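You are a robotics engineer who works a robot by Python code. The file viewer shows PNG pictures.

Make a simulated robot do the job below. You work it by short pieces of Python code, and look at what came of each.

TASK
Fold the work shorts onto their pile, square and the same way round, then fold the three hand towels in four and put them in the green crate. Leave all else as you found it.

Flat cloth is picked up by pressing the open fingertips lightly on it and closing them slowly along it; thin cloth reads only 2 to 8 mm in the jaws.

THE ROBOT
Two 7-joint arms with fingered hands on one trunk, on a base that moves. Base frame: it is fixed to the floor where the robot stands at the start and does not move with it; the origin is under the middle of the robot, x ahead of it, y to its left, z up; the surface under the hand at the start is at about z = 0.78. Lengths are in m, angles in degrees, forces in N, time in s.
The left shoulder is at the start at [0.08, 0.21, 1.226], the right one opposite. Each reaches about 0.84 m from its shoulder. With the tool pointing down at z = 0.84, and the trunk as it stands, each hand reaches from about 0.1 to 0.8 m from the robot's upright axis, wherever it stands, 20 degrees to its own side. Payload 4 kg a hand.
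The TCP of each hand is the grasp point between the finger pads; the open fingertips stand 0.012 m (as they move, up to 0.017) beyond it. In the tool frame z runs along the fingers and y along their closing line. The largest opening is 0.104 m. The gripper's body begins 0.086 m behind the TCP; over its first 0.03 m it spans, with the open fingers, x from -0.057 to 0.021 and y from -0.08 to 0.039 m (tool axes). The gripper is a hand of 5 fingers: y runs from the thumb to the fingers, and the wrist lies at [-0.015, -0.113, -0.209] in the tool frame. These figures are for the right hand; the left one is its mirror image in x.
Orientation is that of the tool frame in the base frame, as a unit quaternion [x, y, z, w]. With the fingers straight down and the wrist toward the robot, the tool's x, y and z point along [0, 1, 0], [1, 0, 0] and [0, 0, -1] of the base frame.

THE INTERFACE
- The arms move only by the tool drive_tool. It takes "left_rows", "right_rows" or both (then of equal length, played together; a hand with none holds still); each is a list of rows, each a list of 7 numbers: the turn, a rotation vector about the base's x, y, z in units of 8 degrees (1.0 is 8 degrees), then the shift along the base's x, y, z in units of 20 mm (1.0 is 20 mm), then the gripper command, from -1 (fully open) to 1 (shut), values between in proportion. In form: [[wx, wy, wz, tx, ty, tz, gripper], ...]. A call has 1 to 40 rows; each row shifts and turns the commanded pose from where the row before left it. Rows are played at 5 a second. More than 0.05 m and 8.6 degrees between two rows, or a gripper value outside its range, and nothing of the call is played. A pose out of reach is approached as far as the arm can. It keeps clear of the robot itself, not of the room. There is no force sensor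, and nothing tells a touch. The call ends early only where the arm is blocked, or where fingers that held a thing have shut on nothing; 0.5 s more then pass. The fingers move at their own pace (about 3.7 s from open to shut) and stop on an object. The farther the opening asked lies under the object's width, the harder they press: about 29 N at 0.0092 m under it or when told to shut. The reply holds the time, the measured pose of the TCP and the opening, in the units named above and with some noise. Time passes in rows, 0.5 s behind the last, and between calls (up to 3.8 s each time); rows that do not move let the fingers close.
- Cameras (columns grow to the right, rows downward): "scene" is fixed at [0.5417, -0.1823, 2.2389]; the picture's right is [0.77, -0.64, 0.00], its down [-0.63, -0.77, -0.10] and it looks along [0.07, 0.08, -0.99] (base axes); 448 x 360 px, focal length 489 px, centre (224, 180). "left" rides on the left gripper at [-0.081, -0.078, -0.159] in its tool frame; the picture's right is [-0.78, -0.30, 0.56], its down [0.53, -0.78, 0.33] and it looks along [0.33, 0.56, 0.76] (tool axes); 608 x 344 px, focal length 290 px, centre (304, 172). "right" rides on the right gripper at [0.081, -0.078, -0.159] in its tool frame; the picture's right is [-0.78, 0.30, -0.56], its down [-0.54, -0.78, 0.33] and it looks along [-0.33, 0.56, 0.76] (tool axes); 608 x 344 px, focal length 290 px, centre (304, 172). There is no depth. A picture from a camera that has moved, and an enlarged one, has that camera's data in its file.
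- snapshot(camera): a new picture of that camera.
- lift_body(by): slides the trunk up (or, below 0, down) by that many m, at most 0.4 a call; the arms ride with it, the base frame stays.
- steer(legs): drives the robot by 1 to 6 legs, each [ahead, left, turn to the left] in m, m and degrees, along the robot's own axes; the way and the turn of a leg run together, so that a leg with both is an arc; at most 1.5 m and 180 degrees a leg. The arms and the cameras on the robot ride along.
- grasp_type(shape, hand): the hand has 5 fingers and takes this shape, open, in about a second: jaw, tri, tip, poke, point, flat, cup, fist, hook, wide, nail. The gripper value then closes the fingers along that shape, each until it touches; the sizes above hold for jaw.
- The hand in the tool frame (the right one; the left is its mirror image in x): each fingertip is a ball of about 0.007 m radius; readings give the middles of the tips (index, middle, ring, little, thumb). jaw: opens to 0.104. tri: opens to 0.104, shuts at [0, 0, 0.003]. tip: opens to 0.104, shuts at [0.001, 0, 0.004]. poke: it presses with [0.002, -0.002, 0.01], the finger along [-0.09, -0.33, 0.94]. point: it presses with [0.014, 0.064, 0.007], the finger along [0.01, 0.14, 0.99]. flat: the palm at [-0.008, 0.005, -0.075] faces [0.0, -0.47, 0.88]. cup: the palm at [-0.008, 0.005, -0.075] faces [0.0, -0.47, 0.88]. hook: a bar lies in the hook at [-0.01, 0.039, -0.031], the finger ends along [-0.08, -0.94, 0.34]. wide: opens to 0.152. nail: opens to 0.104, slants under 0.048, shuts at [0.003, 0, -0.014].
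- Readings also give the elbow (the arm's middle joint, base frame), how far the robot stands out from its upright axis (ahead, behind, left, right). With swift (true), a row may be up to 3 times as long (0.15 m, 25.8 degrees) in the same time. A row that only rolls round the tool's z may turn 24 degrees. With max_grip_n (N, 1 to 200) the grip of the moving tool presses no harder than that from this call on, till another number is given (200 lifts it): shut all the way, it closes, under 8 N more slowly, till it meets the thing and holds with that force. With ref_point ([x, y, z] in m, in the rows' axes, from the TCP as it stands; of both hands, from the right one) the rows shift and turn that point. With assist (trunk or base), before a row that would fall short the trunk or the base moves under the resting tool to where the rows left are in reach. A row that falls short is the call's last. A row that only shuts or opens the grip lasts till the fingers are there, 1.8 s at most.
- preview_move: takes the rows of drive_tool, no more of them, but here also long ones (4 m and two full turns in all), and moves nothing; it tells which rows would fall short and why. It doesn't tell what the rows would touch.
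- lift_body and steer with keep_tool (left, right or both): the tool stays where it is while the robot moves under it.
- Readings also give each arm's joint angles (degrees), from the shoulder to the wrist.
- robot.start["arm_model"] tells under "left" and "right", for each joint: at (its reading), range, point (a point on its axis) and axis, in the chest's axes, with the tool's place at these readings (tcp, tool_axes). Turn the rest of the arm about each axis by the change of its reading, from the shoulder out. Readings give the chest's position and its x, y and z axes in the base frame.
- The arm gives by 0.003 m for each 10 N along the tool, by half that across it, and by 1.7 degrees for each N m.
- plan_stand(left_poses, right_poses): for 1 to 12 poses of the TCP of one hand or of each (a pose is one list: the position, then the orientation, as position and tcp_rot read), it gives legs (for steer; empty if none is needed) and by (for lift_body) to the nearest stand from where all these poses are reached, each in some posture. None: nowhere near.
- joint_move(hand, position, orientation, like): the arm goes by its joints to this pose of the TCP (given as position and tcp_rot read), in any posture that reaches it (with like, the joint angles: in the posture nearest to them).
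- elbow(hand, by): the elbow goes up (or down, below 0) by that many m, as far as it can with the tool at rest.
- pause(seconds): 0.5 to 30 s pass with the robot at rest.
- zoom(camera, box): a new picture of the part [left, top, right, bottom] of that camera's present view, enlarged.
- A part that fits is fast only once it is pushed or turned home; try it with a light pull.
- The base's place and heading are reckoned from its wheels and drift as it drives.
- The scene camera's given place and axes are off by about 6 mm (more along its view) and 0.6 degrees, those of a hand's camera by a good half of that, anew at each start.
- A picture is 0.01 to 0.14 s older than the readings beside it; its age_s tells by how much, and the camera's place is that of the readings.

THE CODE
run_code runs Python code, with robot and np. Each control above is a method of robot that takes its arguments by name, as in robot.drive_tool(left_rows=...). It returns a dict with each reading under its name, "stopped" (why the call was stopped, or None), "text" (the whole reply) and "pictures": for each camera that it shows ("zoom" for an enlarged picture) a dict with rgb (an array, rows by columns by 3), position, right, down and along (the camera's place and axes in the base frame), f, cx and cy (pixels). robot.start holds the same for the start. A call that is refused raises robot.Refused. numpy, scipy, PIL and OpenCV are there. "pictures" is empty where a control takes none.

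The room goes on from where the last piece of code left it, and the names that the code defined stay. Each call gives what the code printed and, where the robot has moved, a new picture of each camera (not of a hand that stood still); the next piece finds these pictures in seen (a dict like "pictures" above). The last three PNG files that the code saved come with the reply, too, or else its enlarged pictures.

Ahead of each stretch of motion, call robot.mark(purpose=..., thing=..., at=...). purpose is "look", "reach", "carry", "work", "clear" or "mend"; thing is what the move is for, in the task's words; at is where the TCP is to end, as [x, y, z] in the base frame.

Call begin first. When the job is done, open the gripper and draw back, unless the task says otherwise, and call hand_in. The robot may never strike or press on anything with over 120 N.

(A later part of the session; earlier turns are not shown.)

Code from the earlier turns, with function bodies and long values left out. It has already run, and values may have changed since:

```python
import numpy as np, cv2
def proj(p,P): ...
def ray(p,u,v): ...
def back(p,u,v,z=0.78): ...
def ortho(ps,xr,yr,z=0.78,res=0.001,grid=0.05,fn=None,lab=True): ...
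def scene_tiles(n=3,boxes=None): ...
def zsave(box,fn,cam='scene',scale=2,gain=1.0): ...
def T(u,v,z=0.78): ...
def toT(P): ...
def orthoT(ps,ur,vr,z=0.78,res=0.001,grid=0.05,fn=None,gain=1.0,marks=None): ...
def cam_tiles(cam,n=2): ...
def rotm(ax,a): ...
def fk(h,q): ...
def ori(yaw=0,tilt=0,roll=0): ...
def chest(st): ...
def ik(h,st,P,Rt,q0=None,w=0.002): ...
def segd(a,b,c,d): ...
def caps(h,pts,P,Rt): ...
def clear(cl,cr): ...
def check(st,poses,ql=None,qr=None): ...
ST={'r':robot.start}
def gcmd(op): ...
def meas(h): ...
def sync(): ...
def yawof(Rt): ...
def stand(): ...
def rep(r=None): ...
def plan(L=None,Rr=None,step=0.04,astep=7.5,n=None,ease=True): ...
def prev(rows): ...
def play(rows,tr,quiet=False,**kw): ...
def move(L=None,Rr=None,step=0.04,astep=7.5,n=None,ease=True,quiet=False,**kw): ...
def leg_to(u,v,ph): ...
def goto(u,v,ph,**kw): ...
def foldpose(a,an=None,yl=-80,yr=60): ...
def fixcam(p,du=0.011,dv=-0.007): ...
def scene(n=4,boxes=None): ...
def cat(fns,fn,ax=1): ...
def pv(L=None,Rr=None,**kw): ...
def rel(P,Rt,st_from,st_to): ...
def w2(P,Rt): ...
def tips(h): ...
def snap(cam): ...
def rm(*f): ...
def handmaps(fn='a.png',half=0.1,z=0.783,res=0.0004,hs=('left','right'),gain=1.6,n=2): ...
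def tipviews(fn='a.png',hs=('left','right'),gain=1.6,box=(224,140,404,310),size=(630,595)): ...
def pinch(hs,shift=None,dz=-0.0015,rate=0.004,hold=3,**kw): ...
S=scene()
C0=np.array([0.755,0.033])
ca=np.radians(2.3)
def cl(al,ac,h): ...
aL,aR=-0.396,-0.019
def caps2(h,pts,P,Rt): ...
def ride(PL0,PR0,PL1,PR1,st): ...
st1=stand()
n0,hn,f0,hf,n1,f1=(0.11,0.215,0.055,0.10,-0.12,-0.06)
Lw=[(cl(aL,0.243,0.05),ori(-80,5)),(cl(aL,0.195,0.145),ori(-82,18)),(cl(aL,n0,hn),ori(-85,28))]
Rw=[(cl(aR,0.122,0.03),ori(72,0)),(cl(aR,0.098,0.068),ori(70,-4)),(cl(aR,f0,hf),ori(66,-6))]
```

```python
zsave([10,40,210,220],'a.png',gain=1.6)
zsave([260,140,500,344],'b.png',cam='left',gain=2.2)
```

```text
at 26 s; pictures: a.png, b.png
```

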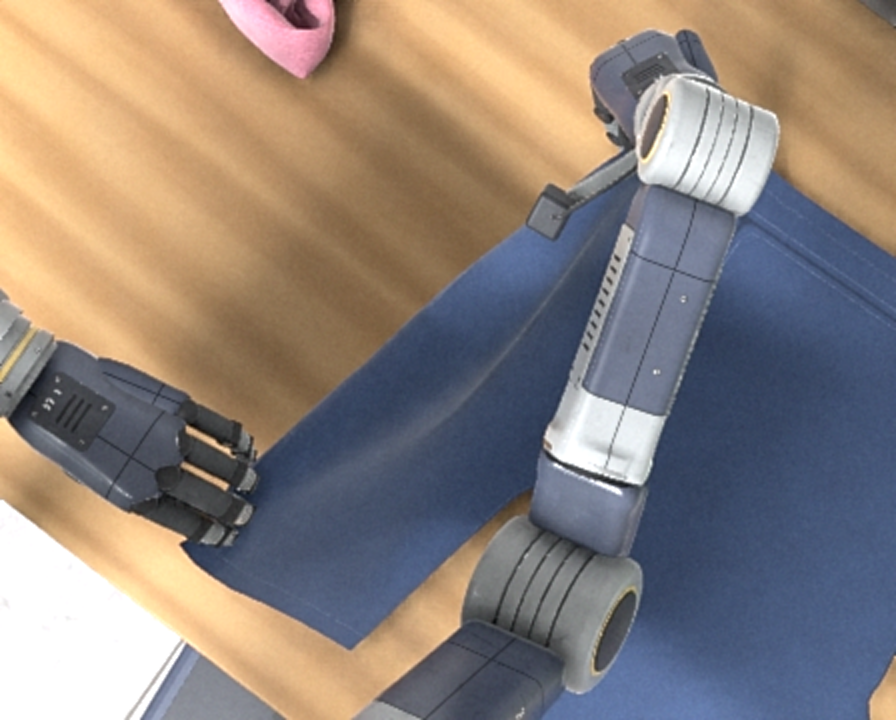

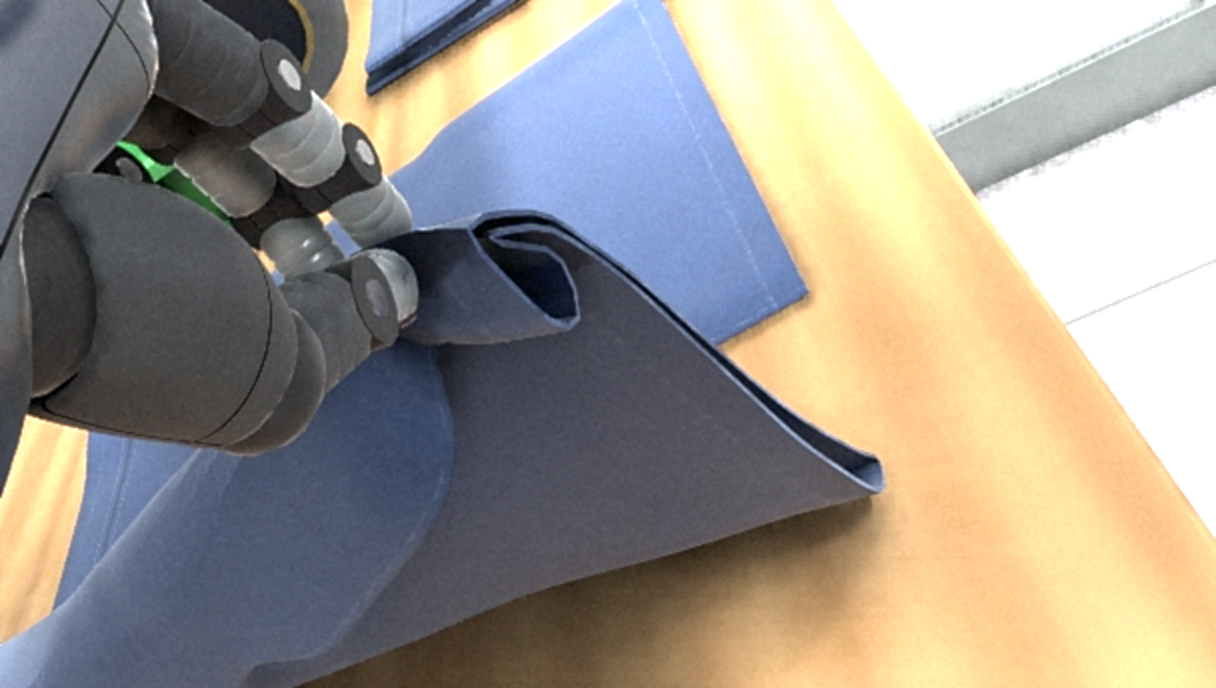

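```python
st1=stand()
st2=ride(meas('left')[0],meas('right')[0],cl(aL,n1,hn),cl(aR,f1,hf),st1); print(np.round(st2,3))
r=goto(*st2[:3])
S=scene()
orthoT(S,(0.2,0.9),(-0.5,0.4),res=0.0008,grid=0.05,fn='a.png',gain=1.3)
```

```text
[ 0.155 -0.207 24.922  1.226]
leg [-0.053 -0.293 17.322]
t=28.2 stopped=None stand=[ 0.149 -0.205 24.8    1.227]
  left T [ 0.3622 -0.0987  1.0088] err [0. 0. 0.] yaw -68 z [ 0.18 -0.44 -0.88] open 0.0024 q [-23, -3, 20, 134, 72, -106, -52] elb [0.1  0.01 0.93]
  right T [ 0.7363 -0.0263  0.8938] err [0. 0. 0.] yaw 83 z [-0.02 -0.1  -0.99] open 0.001 q [-1, 48, -7, 58, 29, -86, -48] elb [ 0.5  -0.27  1.01]
at 29 s; pictures: scene, right, left, a.png
```

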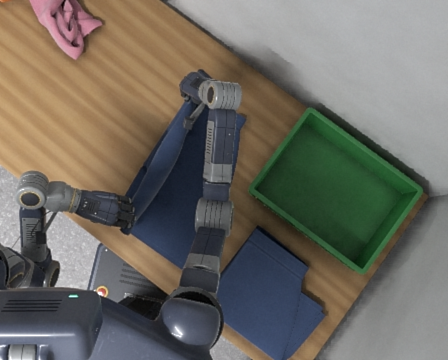

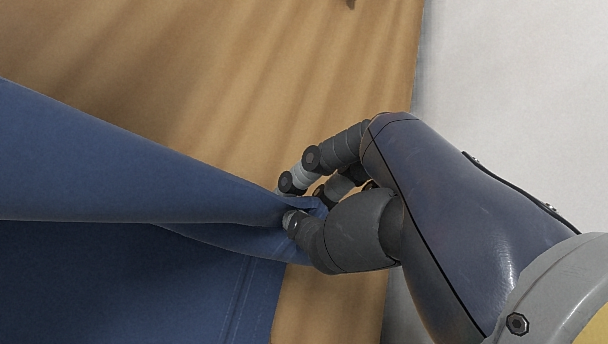

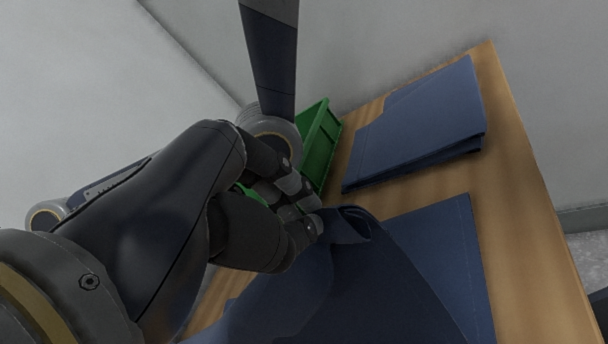

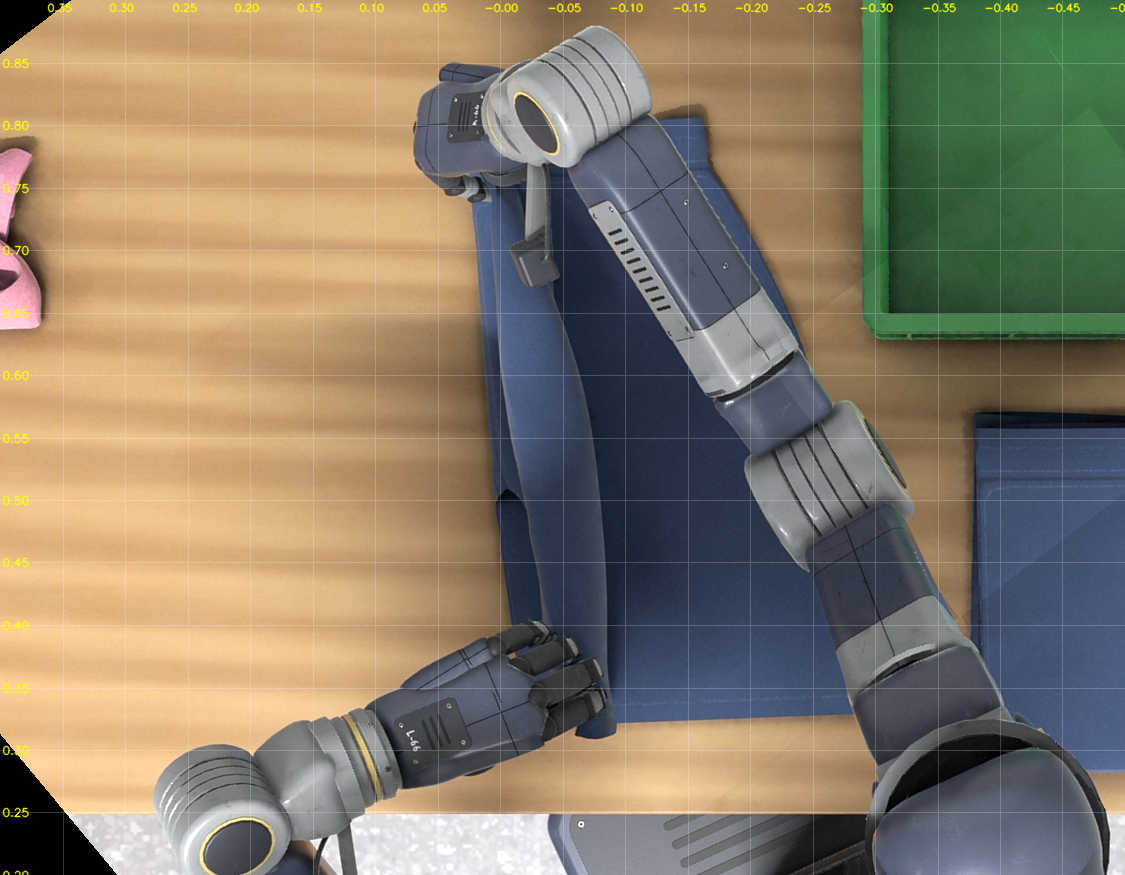

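```python
L2=[(cl(aL,-0.118,0.175),ori(-69,22)),(cl(aL,-0.17,0.105),ori(-72,10)),(cl(aL,-0.222,0.045),ori(-75,-5)),(cl(aL,-0.25,0.018),ori(-77,-15))]
R2=[(cl(aR,-0.066,0.085),ori(86,-2)),(cl(aR,-0.092,0.058),ori(91,4)),(cl(aR,-0.114,0.032),ori(96,9)),(cl(aR,-0.126,0.018),ori(100,12))]
r=pv(L2,R2,step=0.025,astep=5)
if r.get('every row is in reach') is not None or 'every row' in r['text']:
    r=move(L2,R2,step=0.025,astep=5)
S=scene()
orthoT(S,(0.2,0.9),(-0.5,0.4),res=0.0008,grid=0.05,fn='a.png',gain=1.3)
```

```text
13 rows: every row is in reach
t=32.6 stopped=None stand=[ 0.149 -0.205 24.8    1.227]
  left T [ 0.3693 -0.2341  0.8111] err [-0.  -1.5  0.1] yaw -77 z [-0.06  0.25 -0.97] open 0.001 q [-53, 9, -13, 100, 14, -90, -33] elb [0.16 0.01 0.93]
  right T [ 0.7413 -0.0946  0.8108] err [ 0.3 -0.9 -0.2] yaw 100 z [-0.04  0.21 -0.98] open 0.001 q [10, 42, 0, 45, 49, -85, -90] elb [ 0.49 -0.32  0.99]
at 33 s; pictures: scene, right, left, a.png
```

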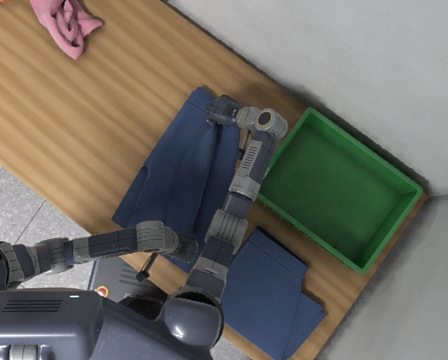

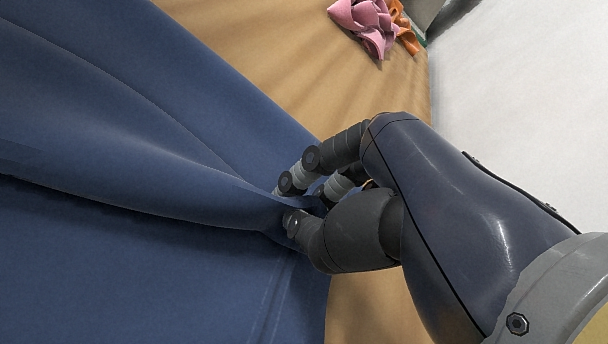

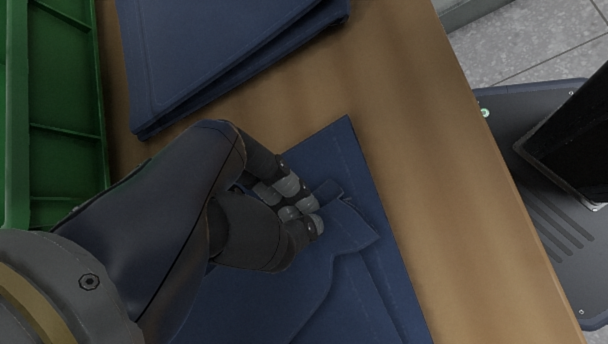

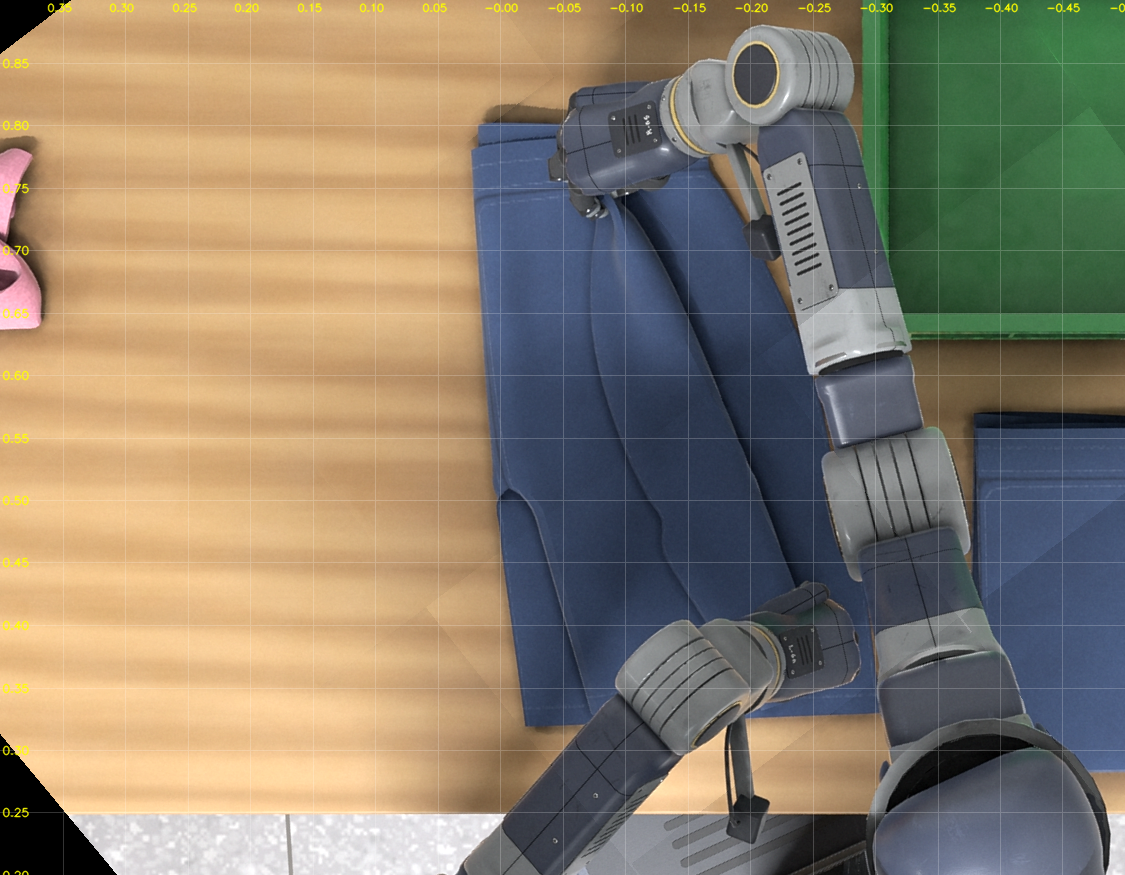

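```python
zsave([240,110,480,344],'a.png',cam='left',gain=2.6)
zsave([0,0,400,344],'b.png',cam='right',gain=1.8)
zsave([100,140,220,260],'c.png',gain=1.8)
```

```text
at 33 s; pictures: a.png, b.png, c.png
```

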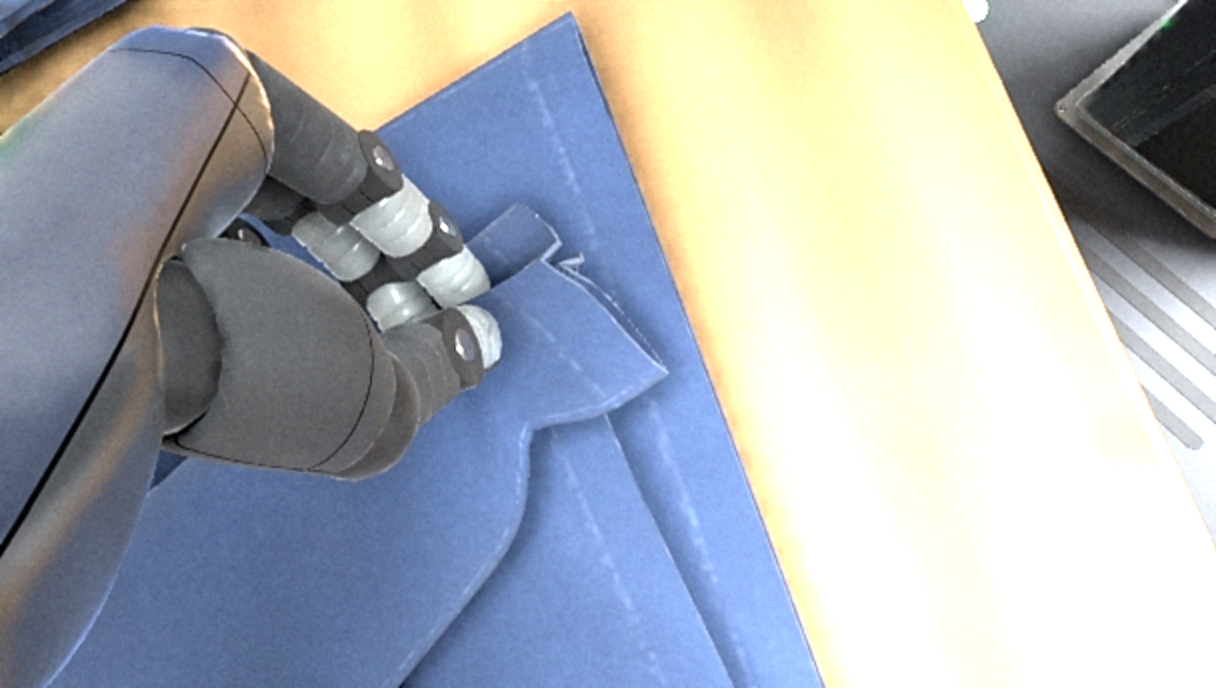

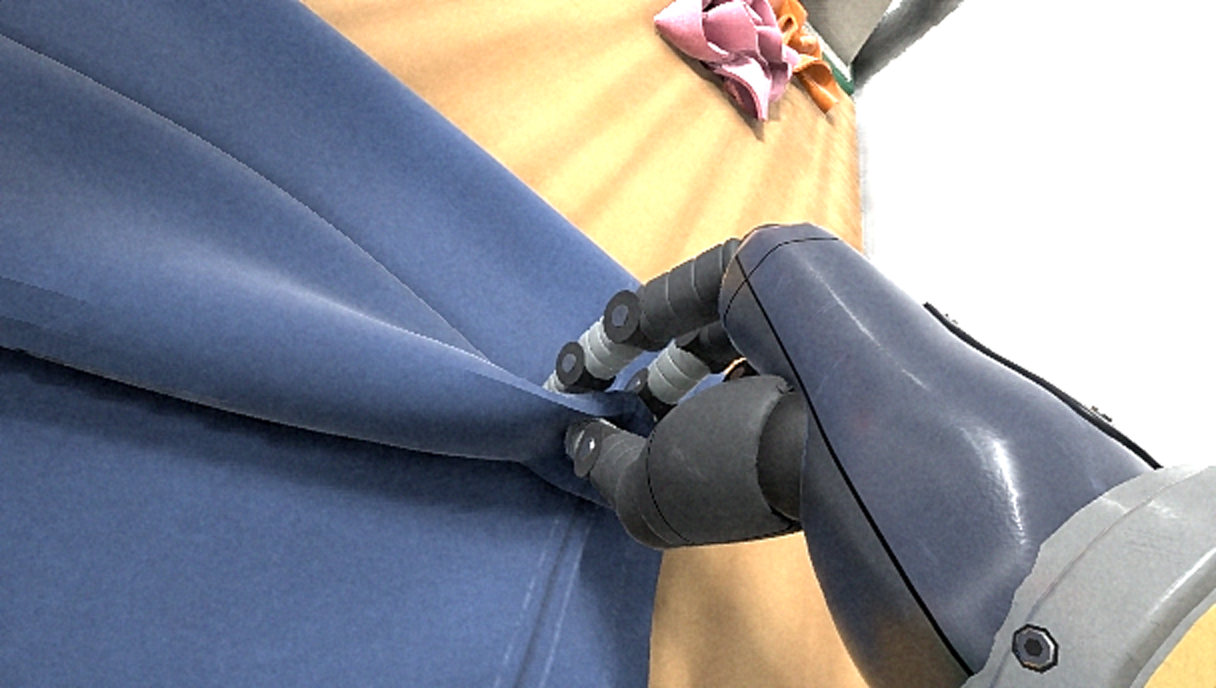

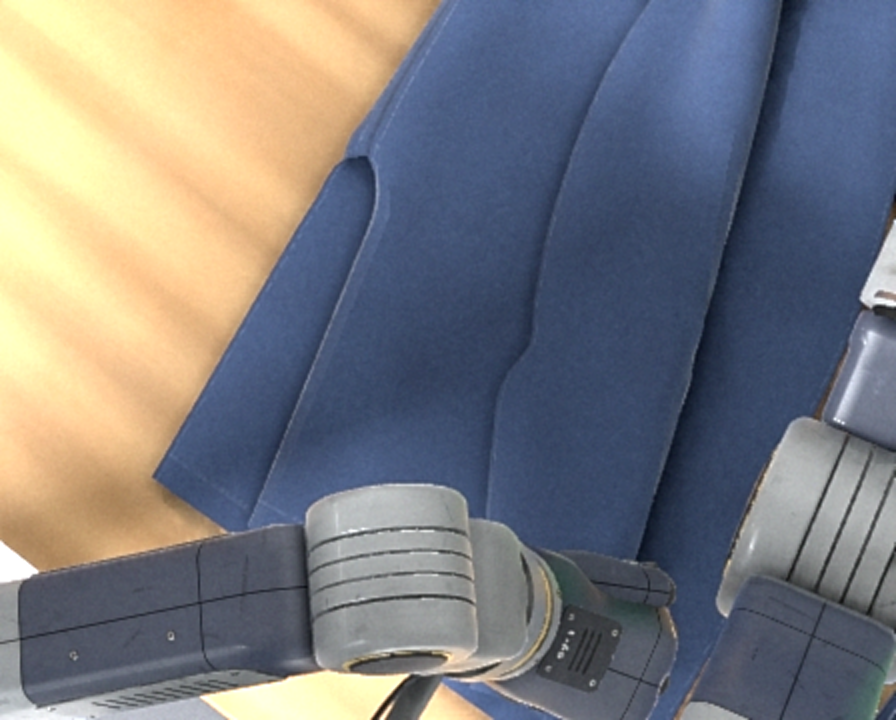

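```python
robot.mark(purpose='mend',thing='work shorts',at=cl(aR,-0.106,0.018).tolist())
L3=[(cl(-0.398,-0.18,0.125),ori(-72,12)),(cl(-0.402,-0.065,0.225),ori(-68,30))]
R3=[(cl(aR,-0.092,0.065),ori(92,4)),(cl(aR,-0.04,0.102),ori(84,-4))]
r=pv(L3,R3,step=0.03,astep=6)
if 'every row' in r['text']:
    r=move(L3,R3,step=0.03,astep=6)
S=scene()
orthoT(S,(0.2,0.9),(-0.5,0.4),res=0.0008,grid=0.05,fn='a.png',gain=1.5)
```

```text
12 rows: every row is in reach
t=38.2 stopped=None stand=[ 0.149 -0.205 24.8    1.227]
  left T [ 0.356  -0.0495  1.0175] err [ 0.  -1.4 -0.5] yaw -68 z [ 0.19 -0.46 -0.87] open 0.0014 q [90, 47, -99, 130, 105, -70, -56] elb [0.02 0.21 1.03]
  right T [ 0.738  -0.0089  0.8944] err [ 0.4 -1.2 -0.6] yaw 84 z [-0.01 -0.07 -1.  ] open 0.001 q [-3, 49, -7, 56, 30, -83, -49] elb [ 0.5  -0.27  1.02]
at 39 s; pictures: scene, right, left, a.png
```

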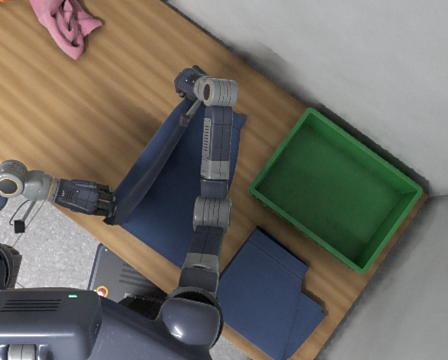

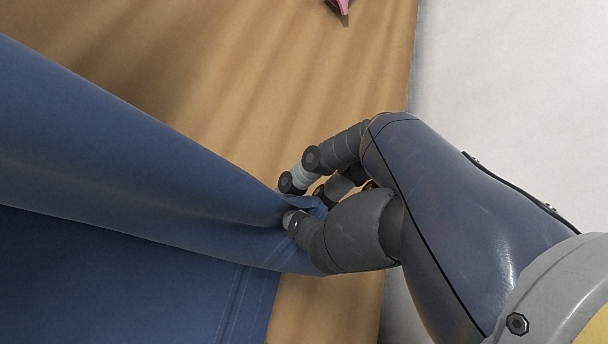

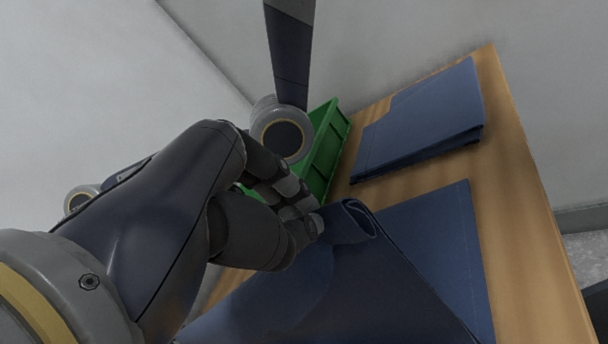

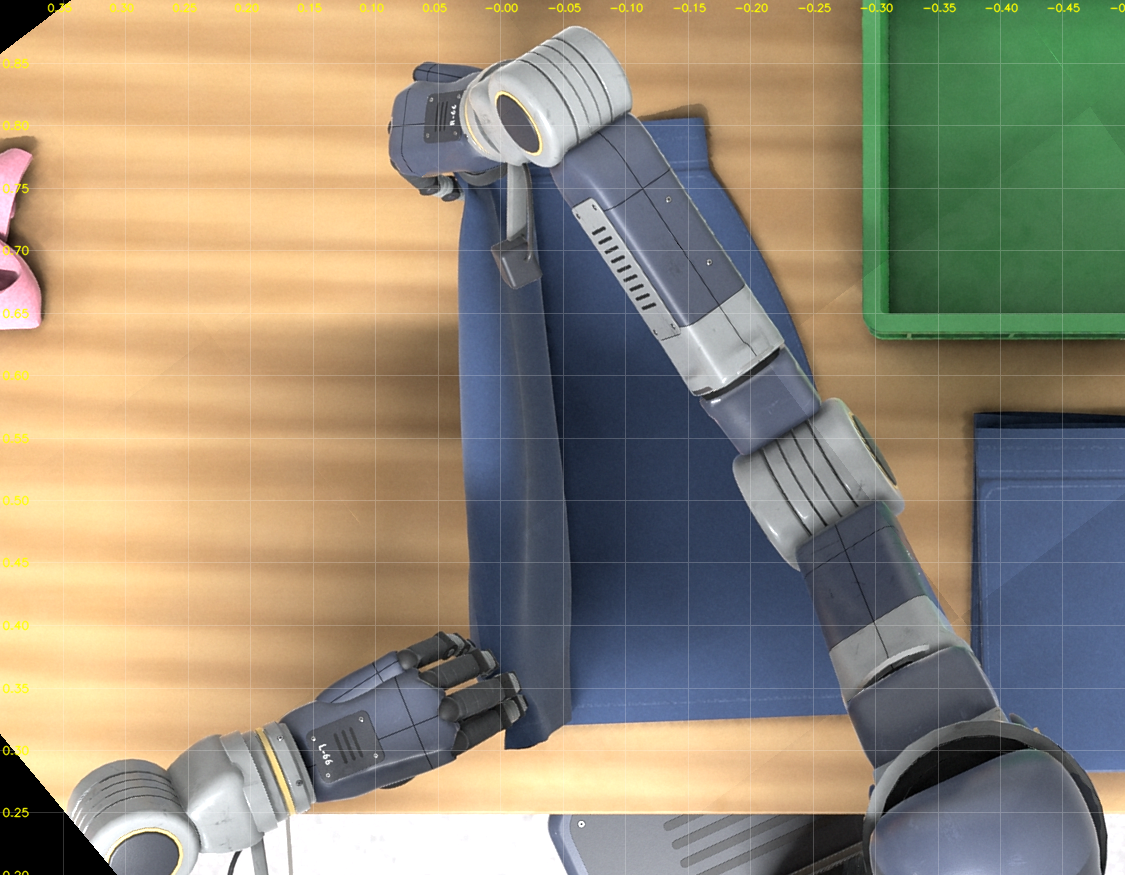

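```python
L3=[(cl(-0.404,-0.062,0.18),ori(-69,24)),(cl(-0.408,-0.105,0.11),ori(-72,12)),(cl(-0.411,-0.155,0.052),ori(-76,-2)),(cl(-0.412,-0.19,0.02),ori(-80,-12))]
R3=[(cl(aR,-0.042,0.09),ori(86,-2)),(cl(aR,-0.066,0.062),ori(91,4)),(cl(aR,-0.09,0.036),ori(96,9)),(cl(aR,-0.104,0.02),ori(100,12))]
r=pv(L3,R3,step=0.025,astep=5)
if 'every row' in r['text']:
    r=move(L3,R3,step=0.025,astep=5)
S=scene()
orthoT(S,(0.2,0.9),(-0.5,0.4),res=0.0008,grid=0.05,fn='a.png',gain=1.5)
```

```text
13 rows: every row is in reach
t=42.1 stopped=None stand=[ 0.149 -0.205 24.8    1.226]
  left T [ 0.3512 -0.1757  0.813 ] err [ 0.2 -2.3 -0. ] yaw -80 z [-0.04  0.2  -0.98] open 0.0014 q [31, 22, -102, 110, 34, -82, -26] elb [0.19 0.13 0.95]
  right T [ 0.7409 -0.0735  0.8126] err [ 0.7 -1.8 -0.4] yaw 100 z [-0.04  0.2  -0.98] open 0.001 q [8, 43, 0, 44, 49, -83, -88] elb [ 0.49 -0.31  0.99]
at 42 s; pictures: scene, right, left, a.png
```

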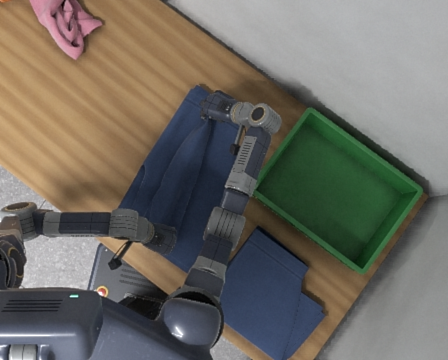

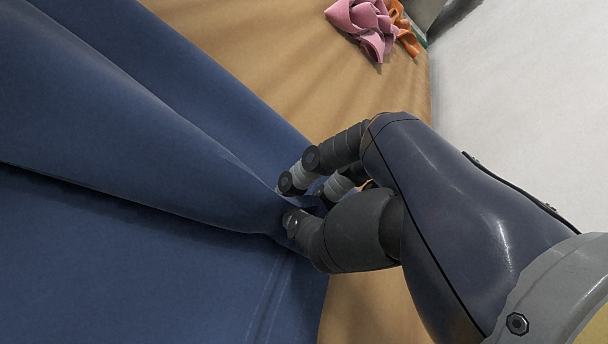

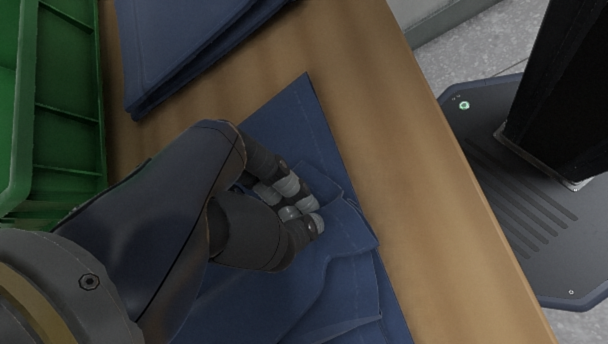

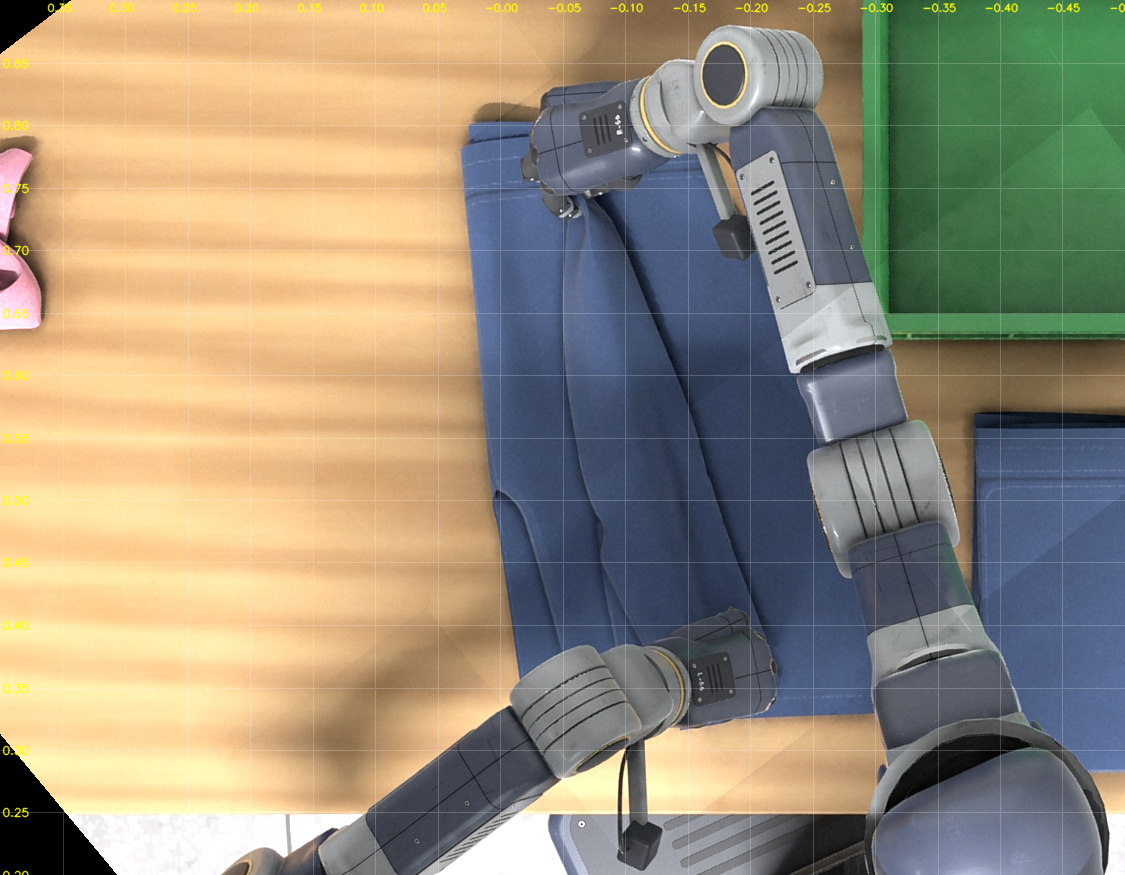

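```python
L3=[(cl(-0.408,-0.13,0.13),ori(-72,12)),(cl(-0.402,-0.04,0.222),ori(-66,28)),(cl(-0.402,-0.005,0.226),ori(-64,32))]
R3=[(cl(aR,-0.072,0.068),ori(92,4)),(cl(aR,-0.025,0.103),ori(84,-4)),(cl(aR,-0.006,0.106),ori(82,-5))]
r=pv(L3,R3,step=0.03,astep=6)
if 'every row' in r['text']:
    r=move(L3,R3,step=0.03,astep=6)
S=scene()
orthoT(S,(0.2,0.9),(-0.5,0.4),res=0.0008,grid=0.05,fn='a.png',gain=1.5)
```

```text
12 rows: every row is in reach
t=45.7 stopped=None stand=[ 0.149 -0.205 24.8    1.227]
  left T [0.3541 0.0098 1.0191] err [ 0.5 -2.1  0.1] yaw -64 z [ 0.23 -0.48 -0.85] open 0.0014 q [99, 42, -91, 124, 111, -83, -62] elb [0.01 0.18 1.01]
  right T [0.7365 0.0254 0.8982] err [ 0.3 -0.8 -0.8] yaw 82 z [-0.01 -0.09 -1.  ] open 0.001 q [-6, 53, -8, 50, 29, -80, -45] elb [ 0.51 -0.25  1.03]
at 47 s; pictures: scene, right, left, a.png
```

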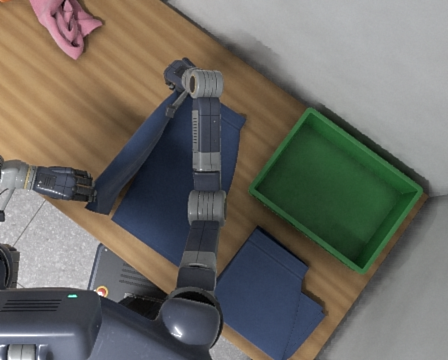

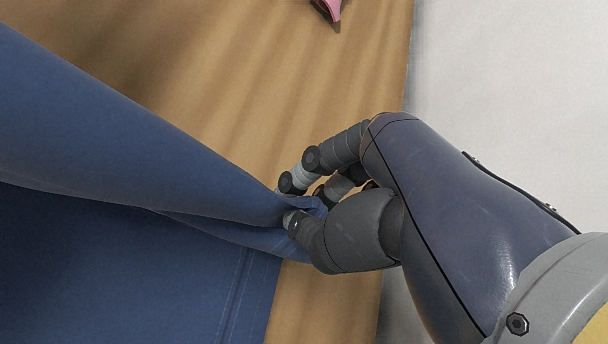

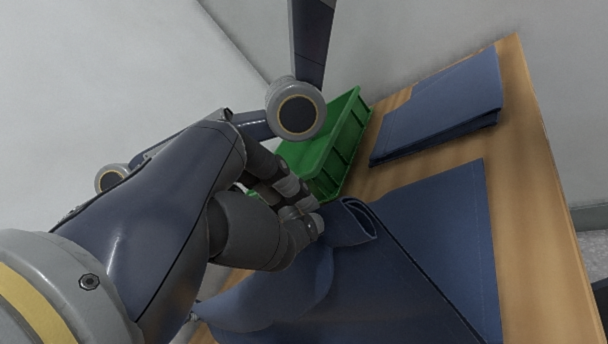

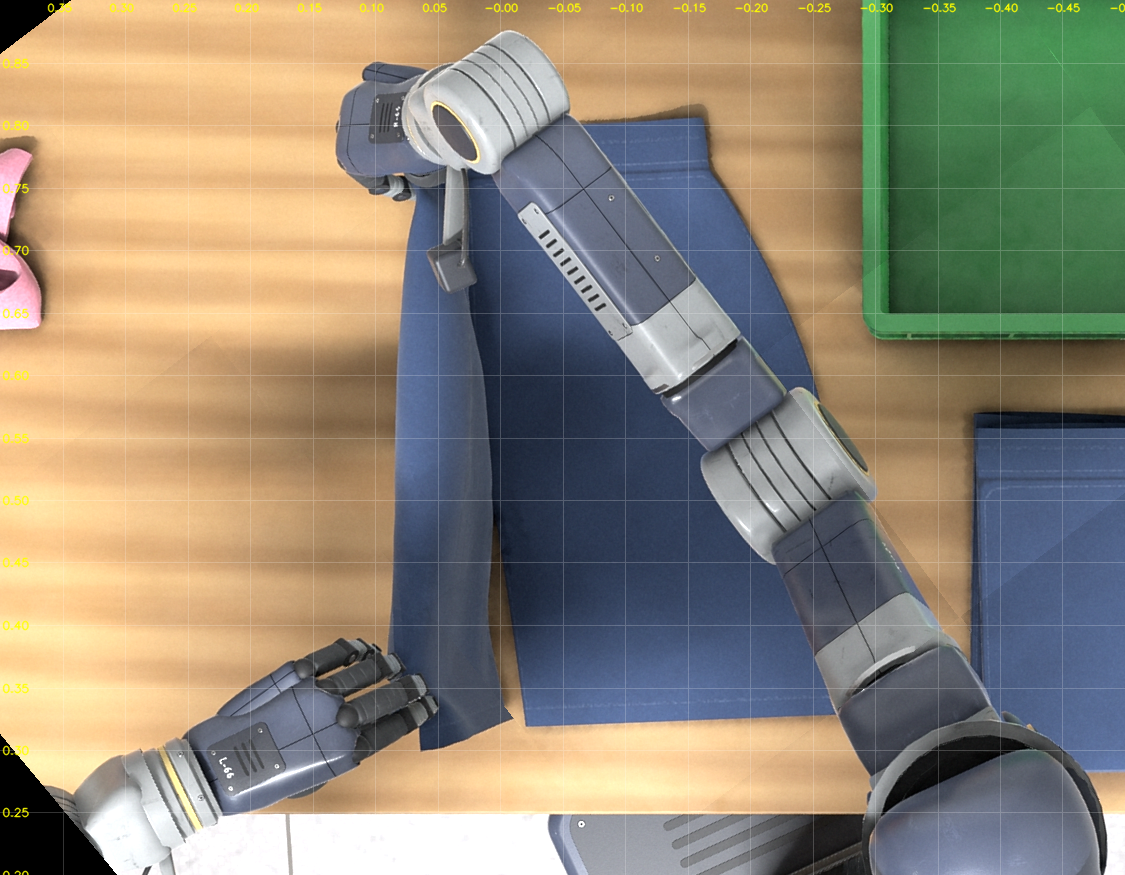

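```python
L3=[(cl(-0.402,-0.045,0.208),ori(-66,28)),(cl(-0.404,-0.085,0.168),ori(-69,22)),(cl(-0.408,-0.128,0.108),ori(-72,12)),(cl(-0.411,-0.166,0.052),ori(-76,-2)),(cl(-0.412,-0.19,0.02),ori(-80,-12))]
R3=[(cl(aR,-0.024,0.098),ori(84,-3)),(cl(aR,-0.046,0.083),ori(86,-1)),(cl(aR,-0.07,0.06),ori(91,4)),(cl(aR,-0.09,0.036),ori(96,9)),(cl(aR,-0.103,0.02),ori(100,12))]
r=pv(L3,R3,step=0.025,astep=5)
if 'every row' in r['text']:
    r=move(L3,R3,step=0.025,astep=5)
S=scene()
orthoT(S,(0.2,0.9),(-0.5,0.4),res=0.0008,grid=0.05,fn='a.png',gain=1.5)
```

```text
15 rows: every row is in reach
t=51.0 stopped=None stand=[ 0.149 -0.205 24.8    1.227]
  left T [ 0.3512 -0.1743  0.8127] err [ 0.3 -0.9 -0.3] yaw -80 z [-0.03  0.21 -0.98] open 0.0014 q [42, 9, -104, 110, 25, -88, -38] elb [0.14 0.08 0.93]
  right T [ 0.7412 -0.072   0.8128] err [ 1.1 -1.4 -0.2] yaw 100 z [-0.04  0.2  -0.98] open 0.0007 q [8, 43, 0, 43, 49, -82, -88] elb [ 0.49 -0.31  0.99]
at 51 s; pictures: scene, right, left, a.png
```

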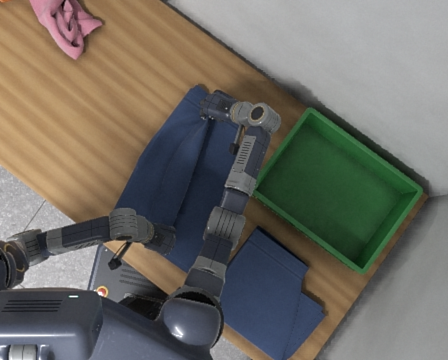

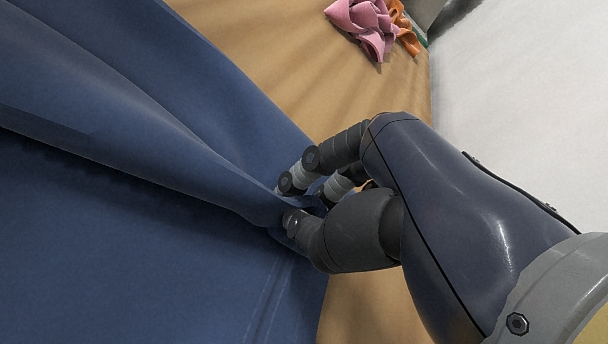

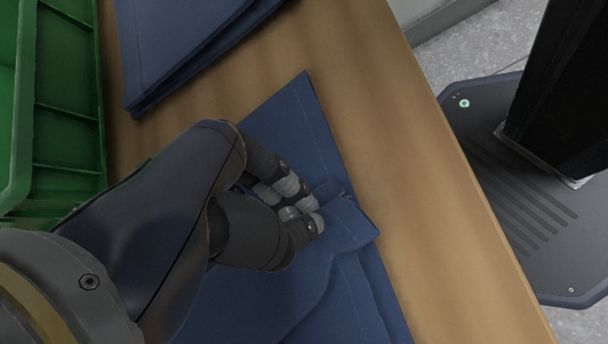

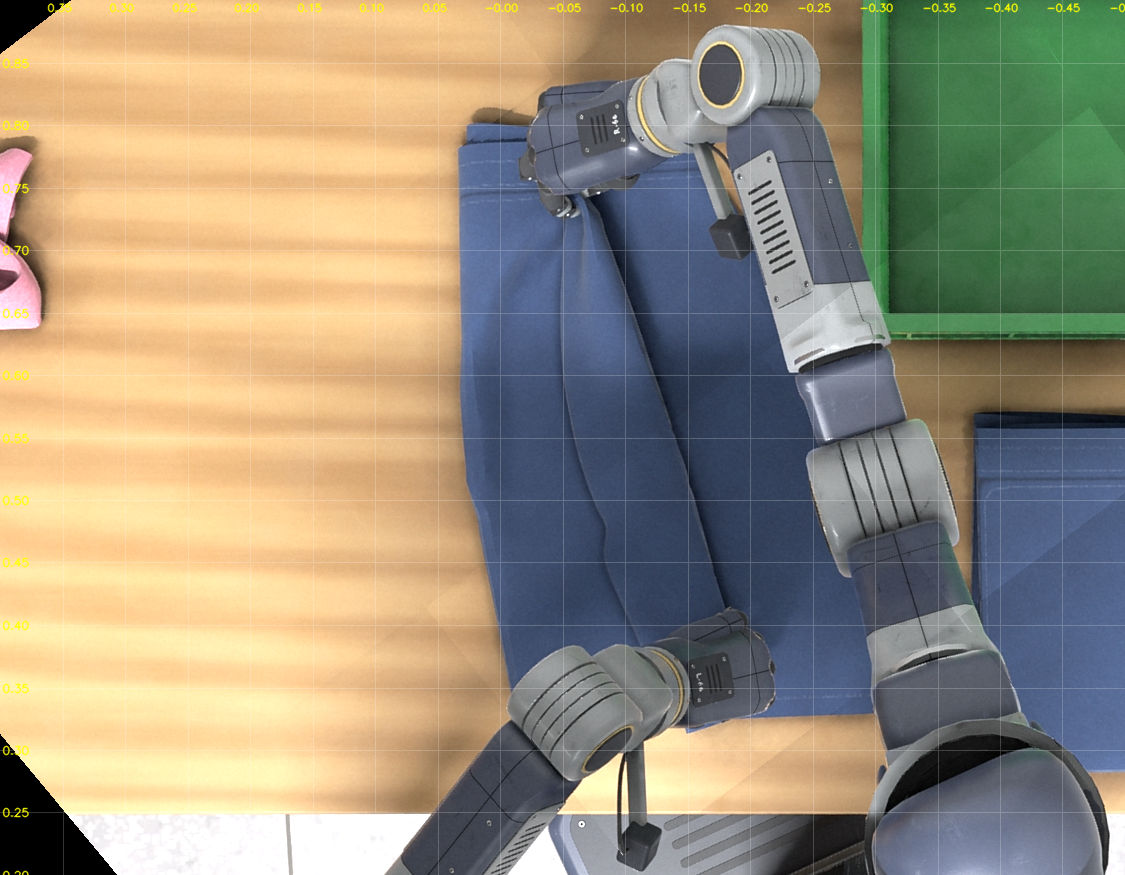

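```python
robot.mark(purpose='clear',thing='work shorts',at=cl(aR,-0.14,0.035).tolist())
g=gcmd(0.045)
L3=[(cl(-0.411,-0.202,0.02),ori(-80,-12),1.0),(cl(-0.411,-0.212,0.022),ori(-80,-12),gcmd(0.02)),(cl(-0.411,-0.235,0.032),ori(-80,-12),g)]
R3=[(cl(aR,-0.107,0.02),ori(100,12),1.0),(cl(aR,-0.117,0.022),ori(100,12),gcmd(0.02)),(cl(aR,-0.14,0.034),ori(100,12),g)]
r=move(L3,R3,n=11,ease=False)
S=scene()
orthoT(S,(0.2,0.9),(-0.5,0.4),res=0.0008,grid=0.05,fn='a.png',gain=1.5)
```

```text
t=54.4 stopped=None stand=[ 0.149 -0.205 24.8    1.227]
  left T [ 0.3546 -0.2197  0.8253] err [ 0.8 -1.4  0.3] yaw -80 z [-0.03  0.21 -0.98] open 0.0439 q [50, -16, -102, 107, 4, -95, -53] elb [ 0.1  -0.05  0.94]
  right T [ 0.7427 -0.1085  0.8264] err [ 1.  -0.8 -0.6] yaw 100 z [-0.04  0.2  -0.98] open 0.0449 q [12, 41, 0, 49, 49, -88, -88] elb [ 0.49 -0.32  0.99]
at 54 s; pictures: scene, right, left, a.png
```

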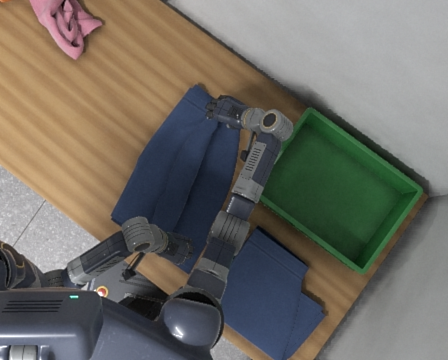

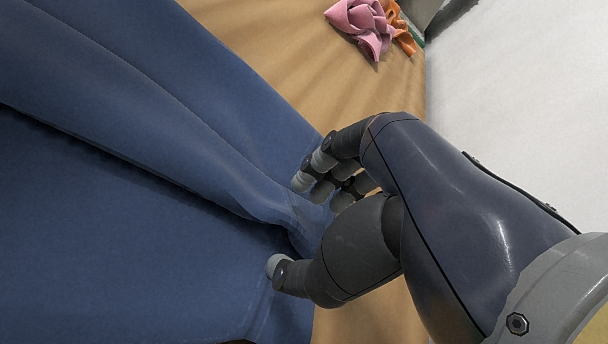

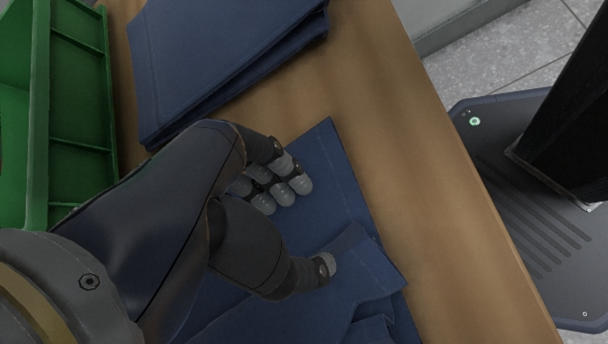

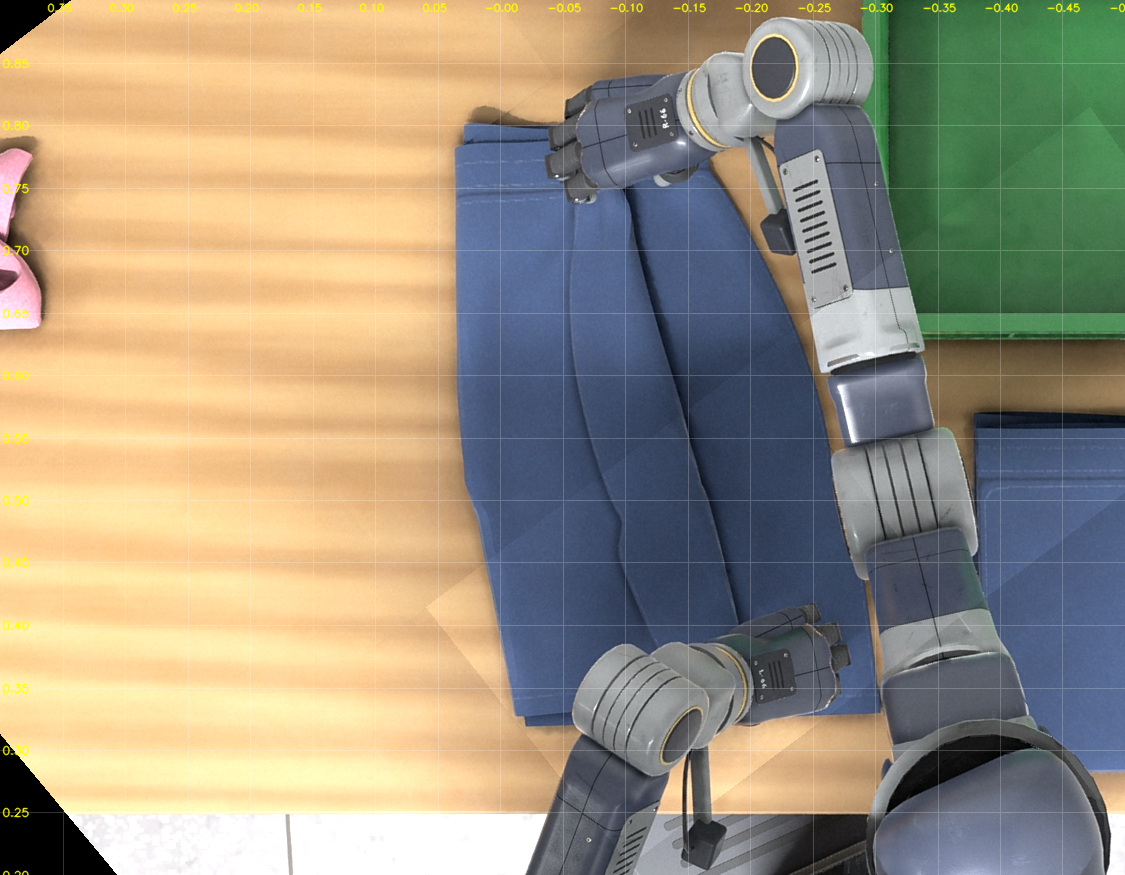

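```python
zsave([0,0,400,344],'a.png',cam='right',gain=2.0)
zsave([170,150,470,344],'b.png',cam='left',gain=2.6)
Rt_=cam_tiles('right',3)
orthoT(Rt_,(0.3,0.85),(-0.35,0.1),z=0.79,res=0.0006,grid=0.05,fn='t1.png',gain=2.0)
orthoT(S,(0.3,0.85),(-0.35,0.1),z=0.79,res=0.0006,grid=0.05,fn='t2.png',gain=2.0)
cat(['t1.png','t2.png'],'c.png'); rm('t1.png','t2.png')
print(toT(Rt_[0]['position']),tips('left'),tips('right'))
```

```text
[ 0.68130843 -0.22979827  0.9648    ] [[ 0.35394566 -0.24783745  0.81534403]
 [ 0.37036881 -0.24480843  0.81541608]
 [ 0.38560989 -0.24376078  0.81930217]
 [ 0.40273097 -0.24484021  0.83064958]
 [ 0.34889445 -0.19014414  0.82870284]] [[ 0.73159499 -0.08086186  0.82844228]
 [ 0.74887854 -0.07752653  0.82856215]
 [ 0.76312168 -0.07474854  0.83267017]
 [ 0.78084044 -0.07372197  0.84445624]
 [ 0.74804178 -0.13721997  0.81779914]]
at 54 s; pictures: a.png, b.png, c.png
```

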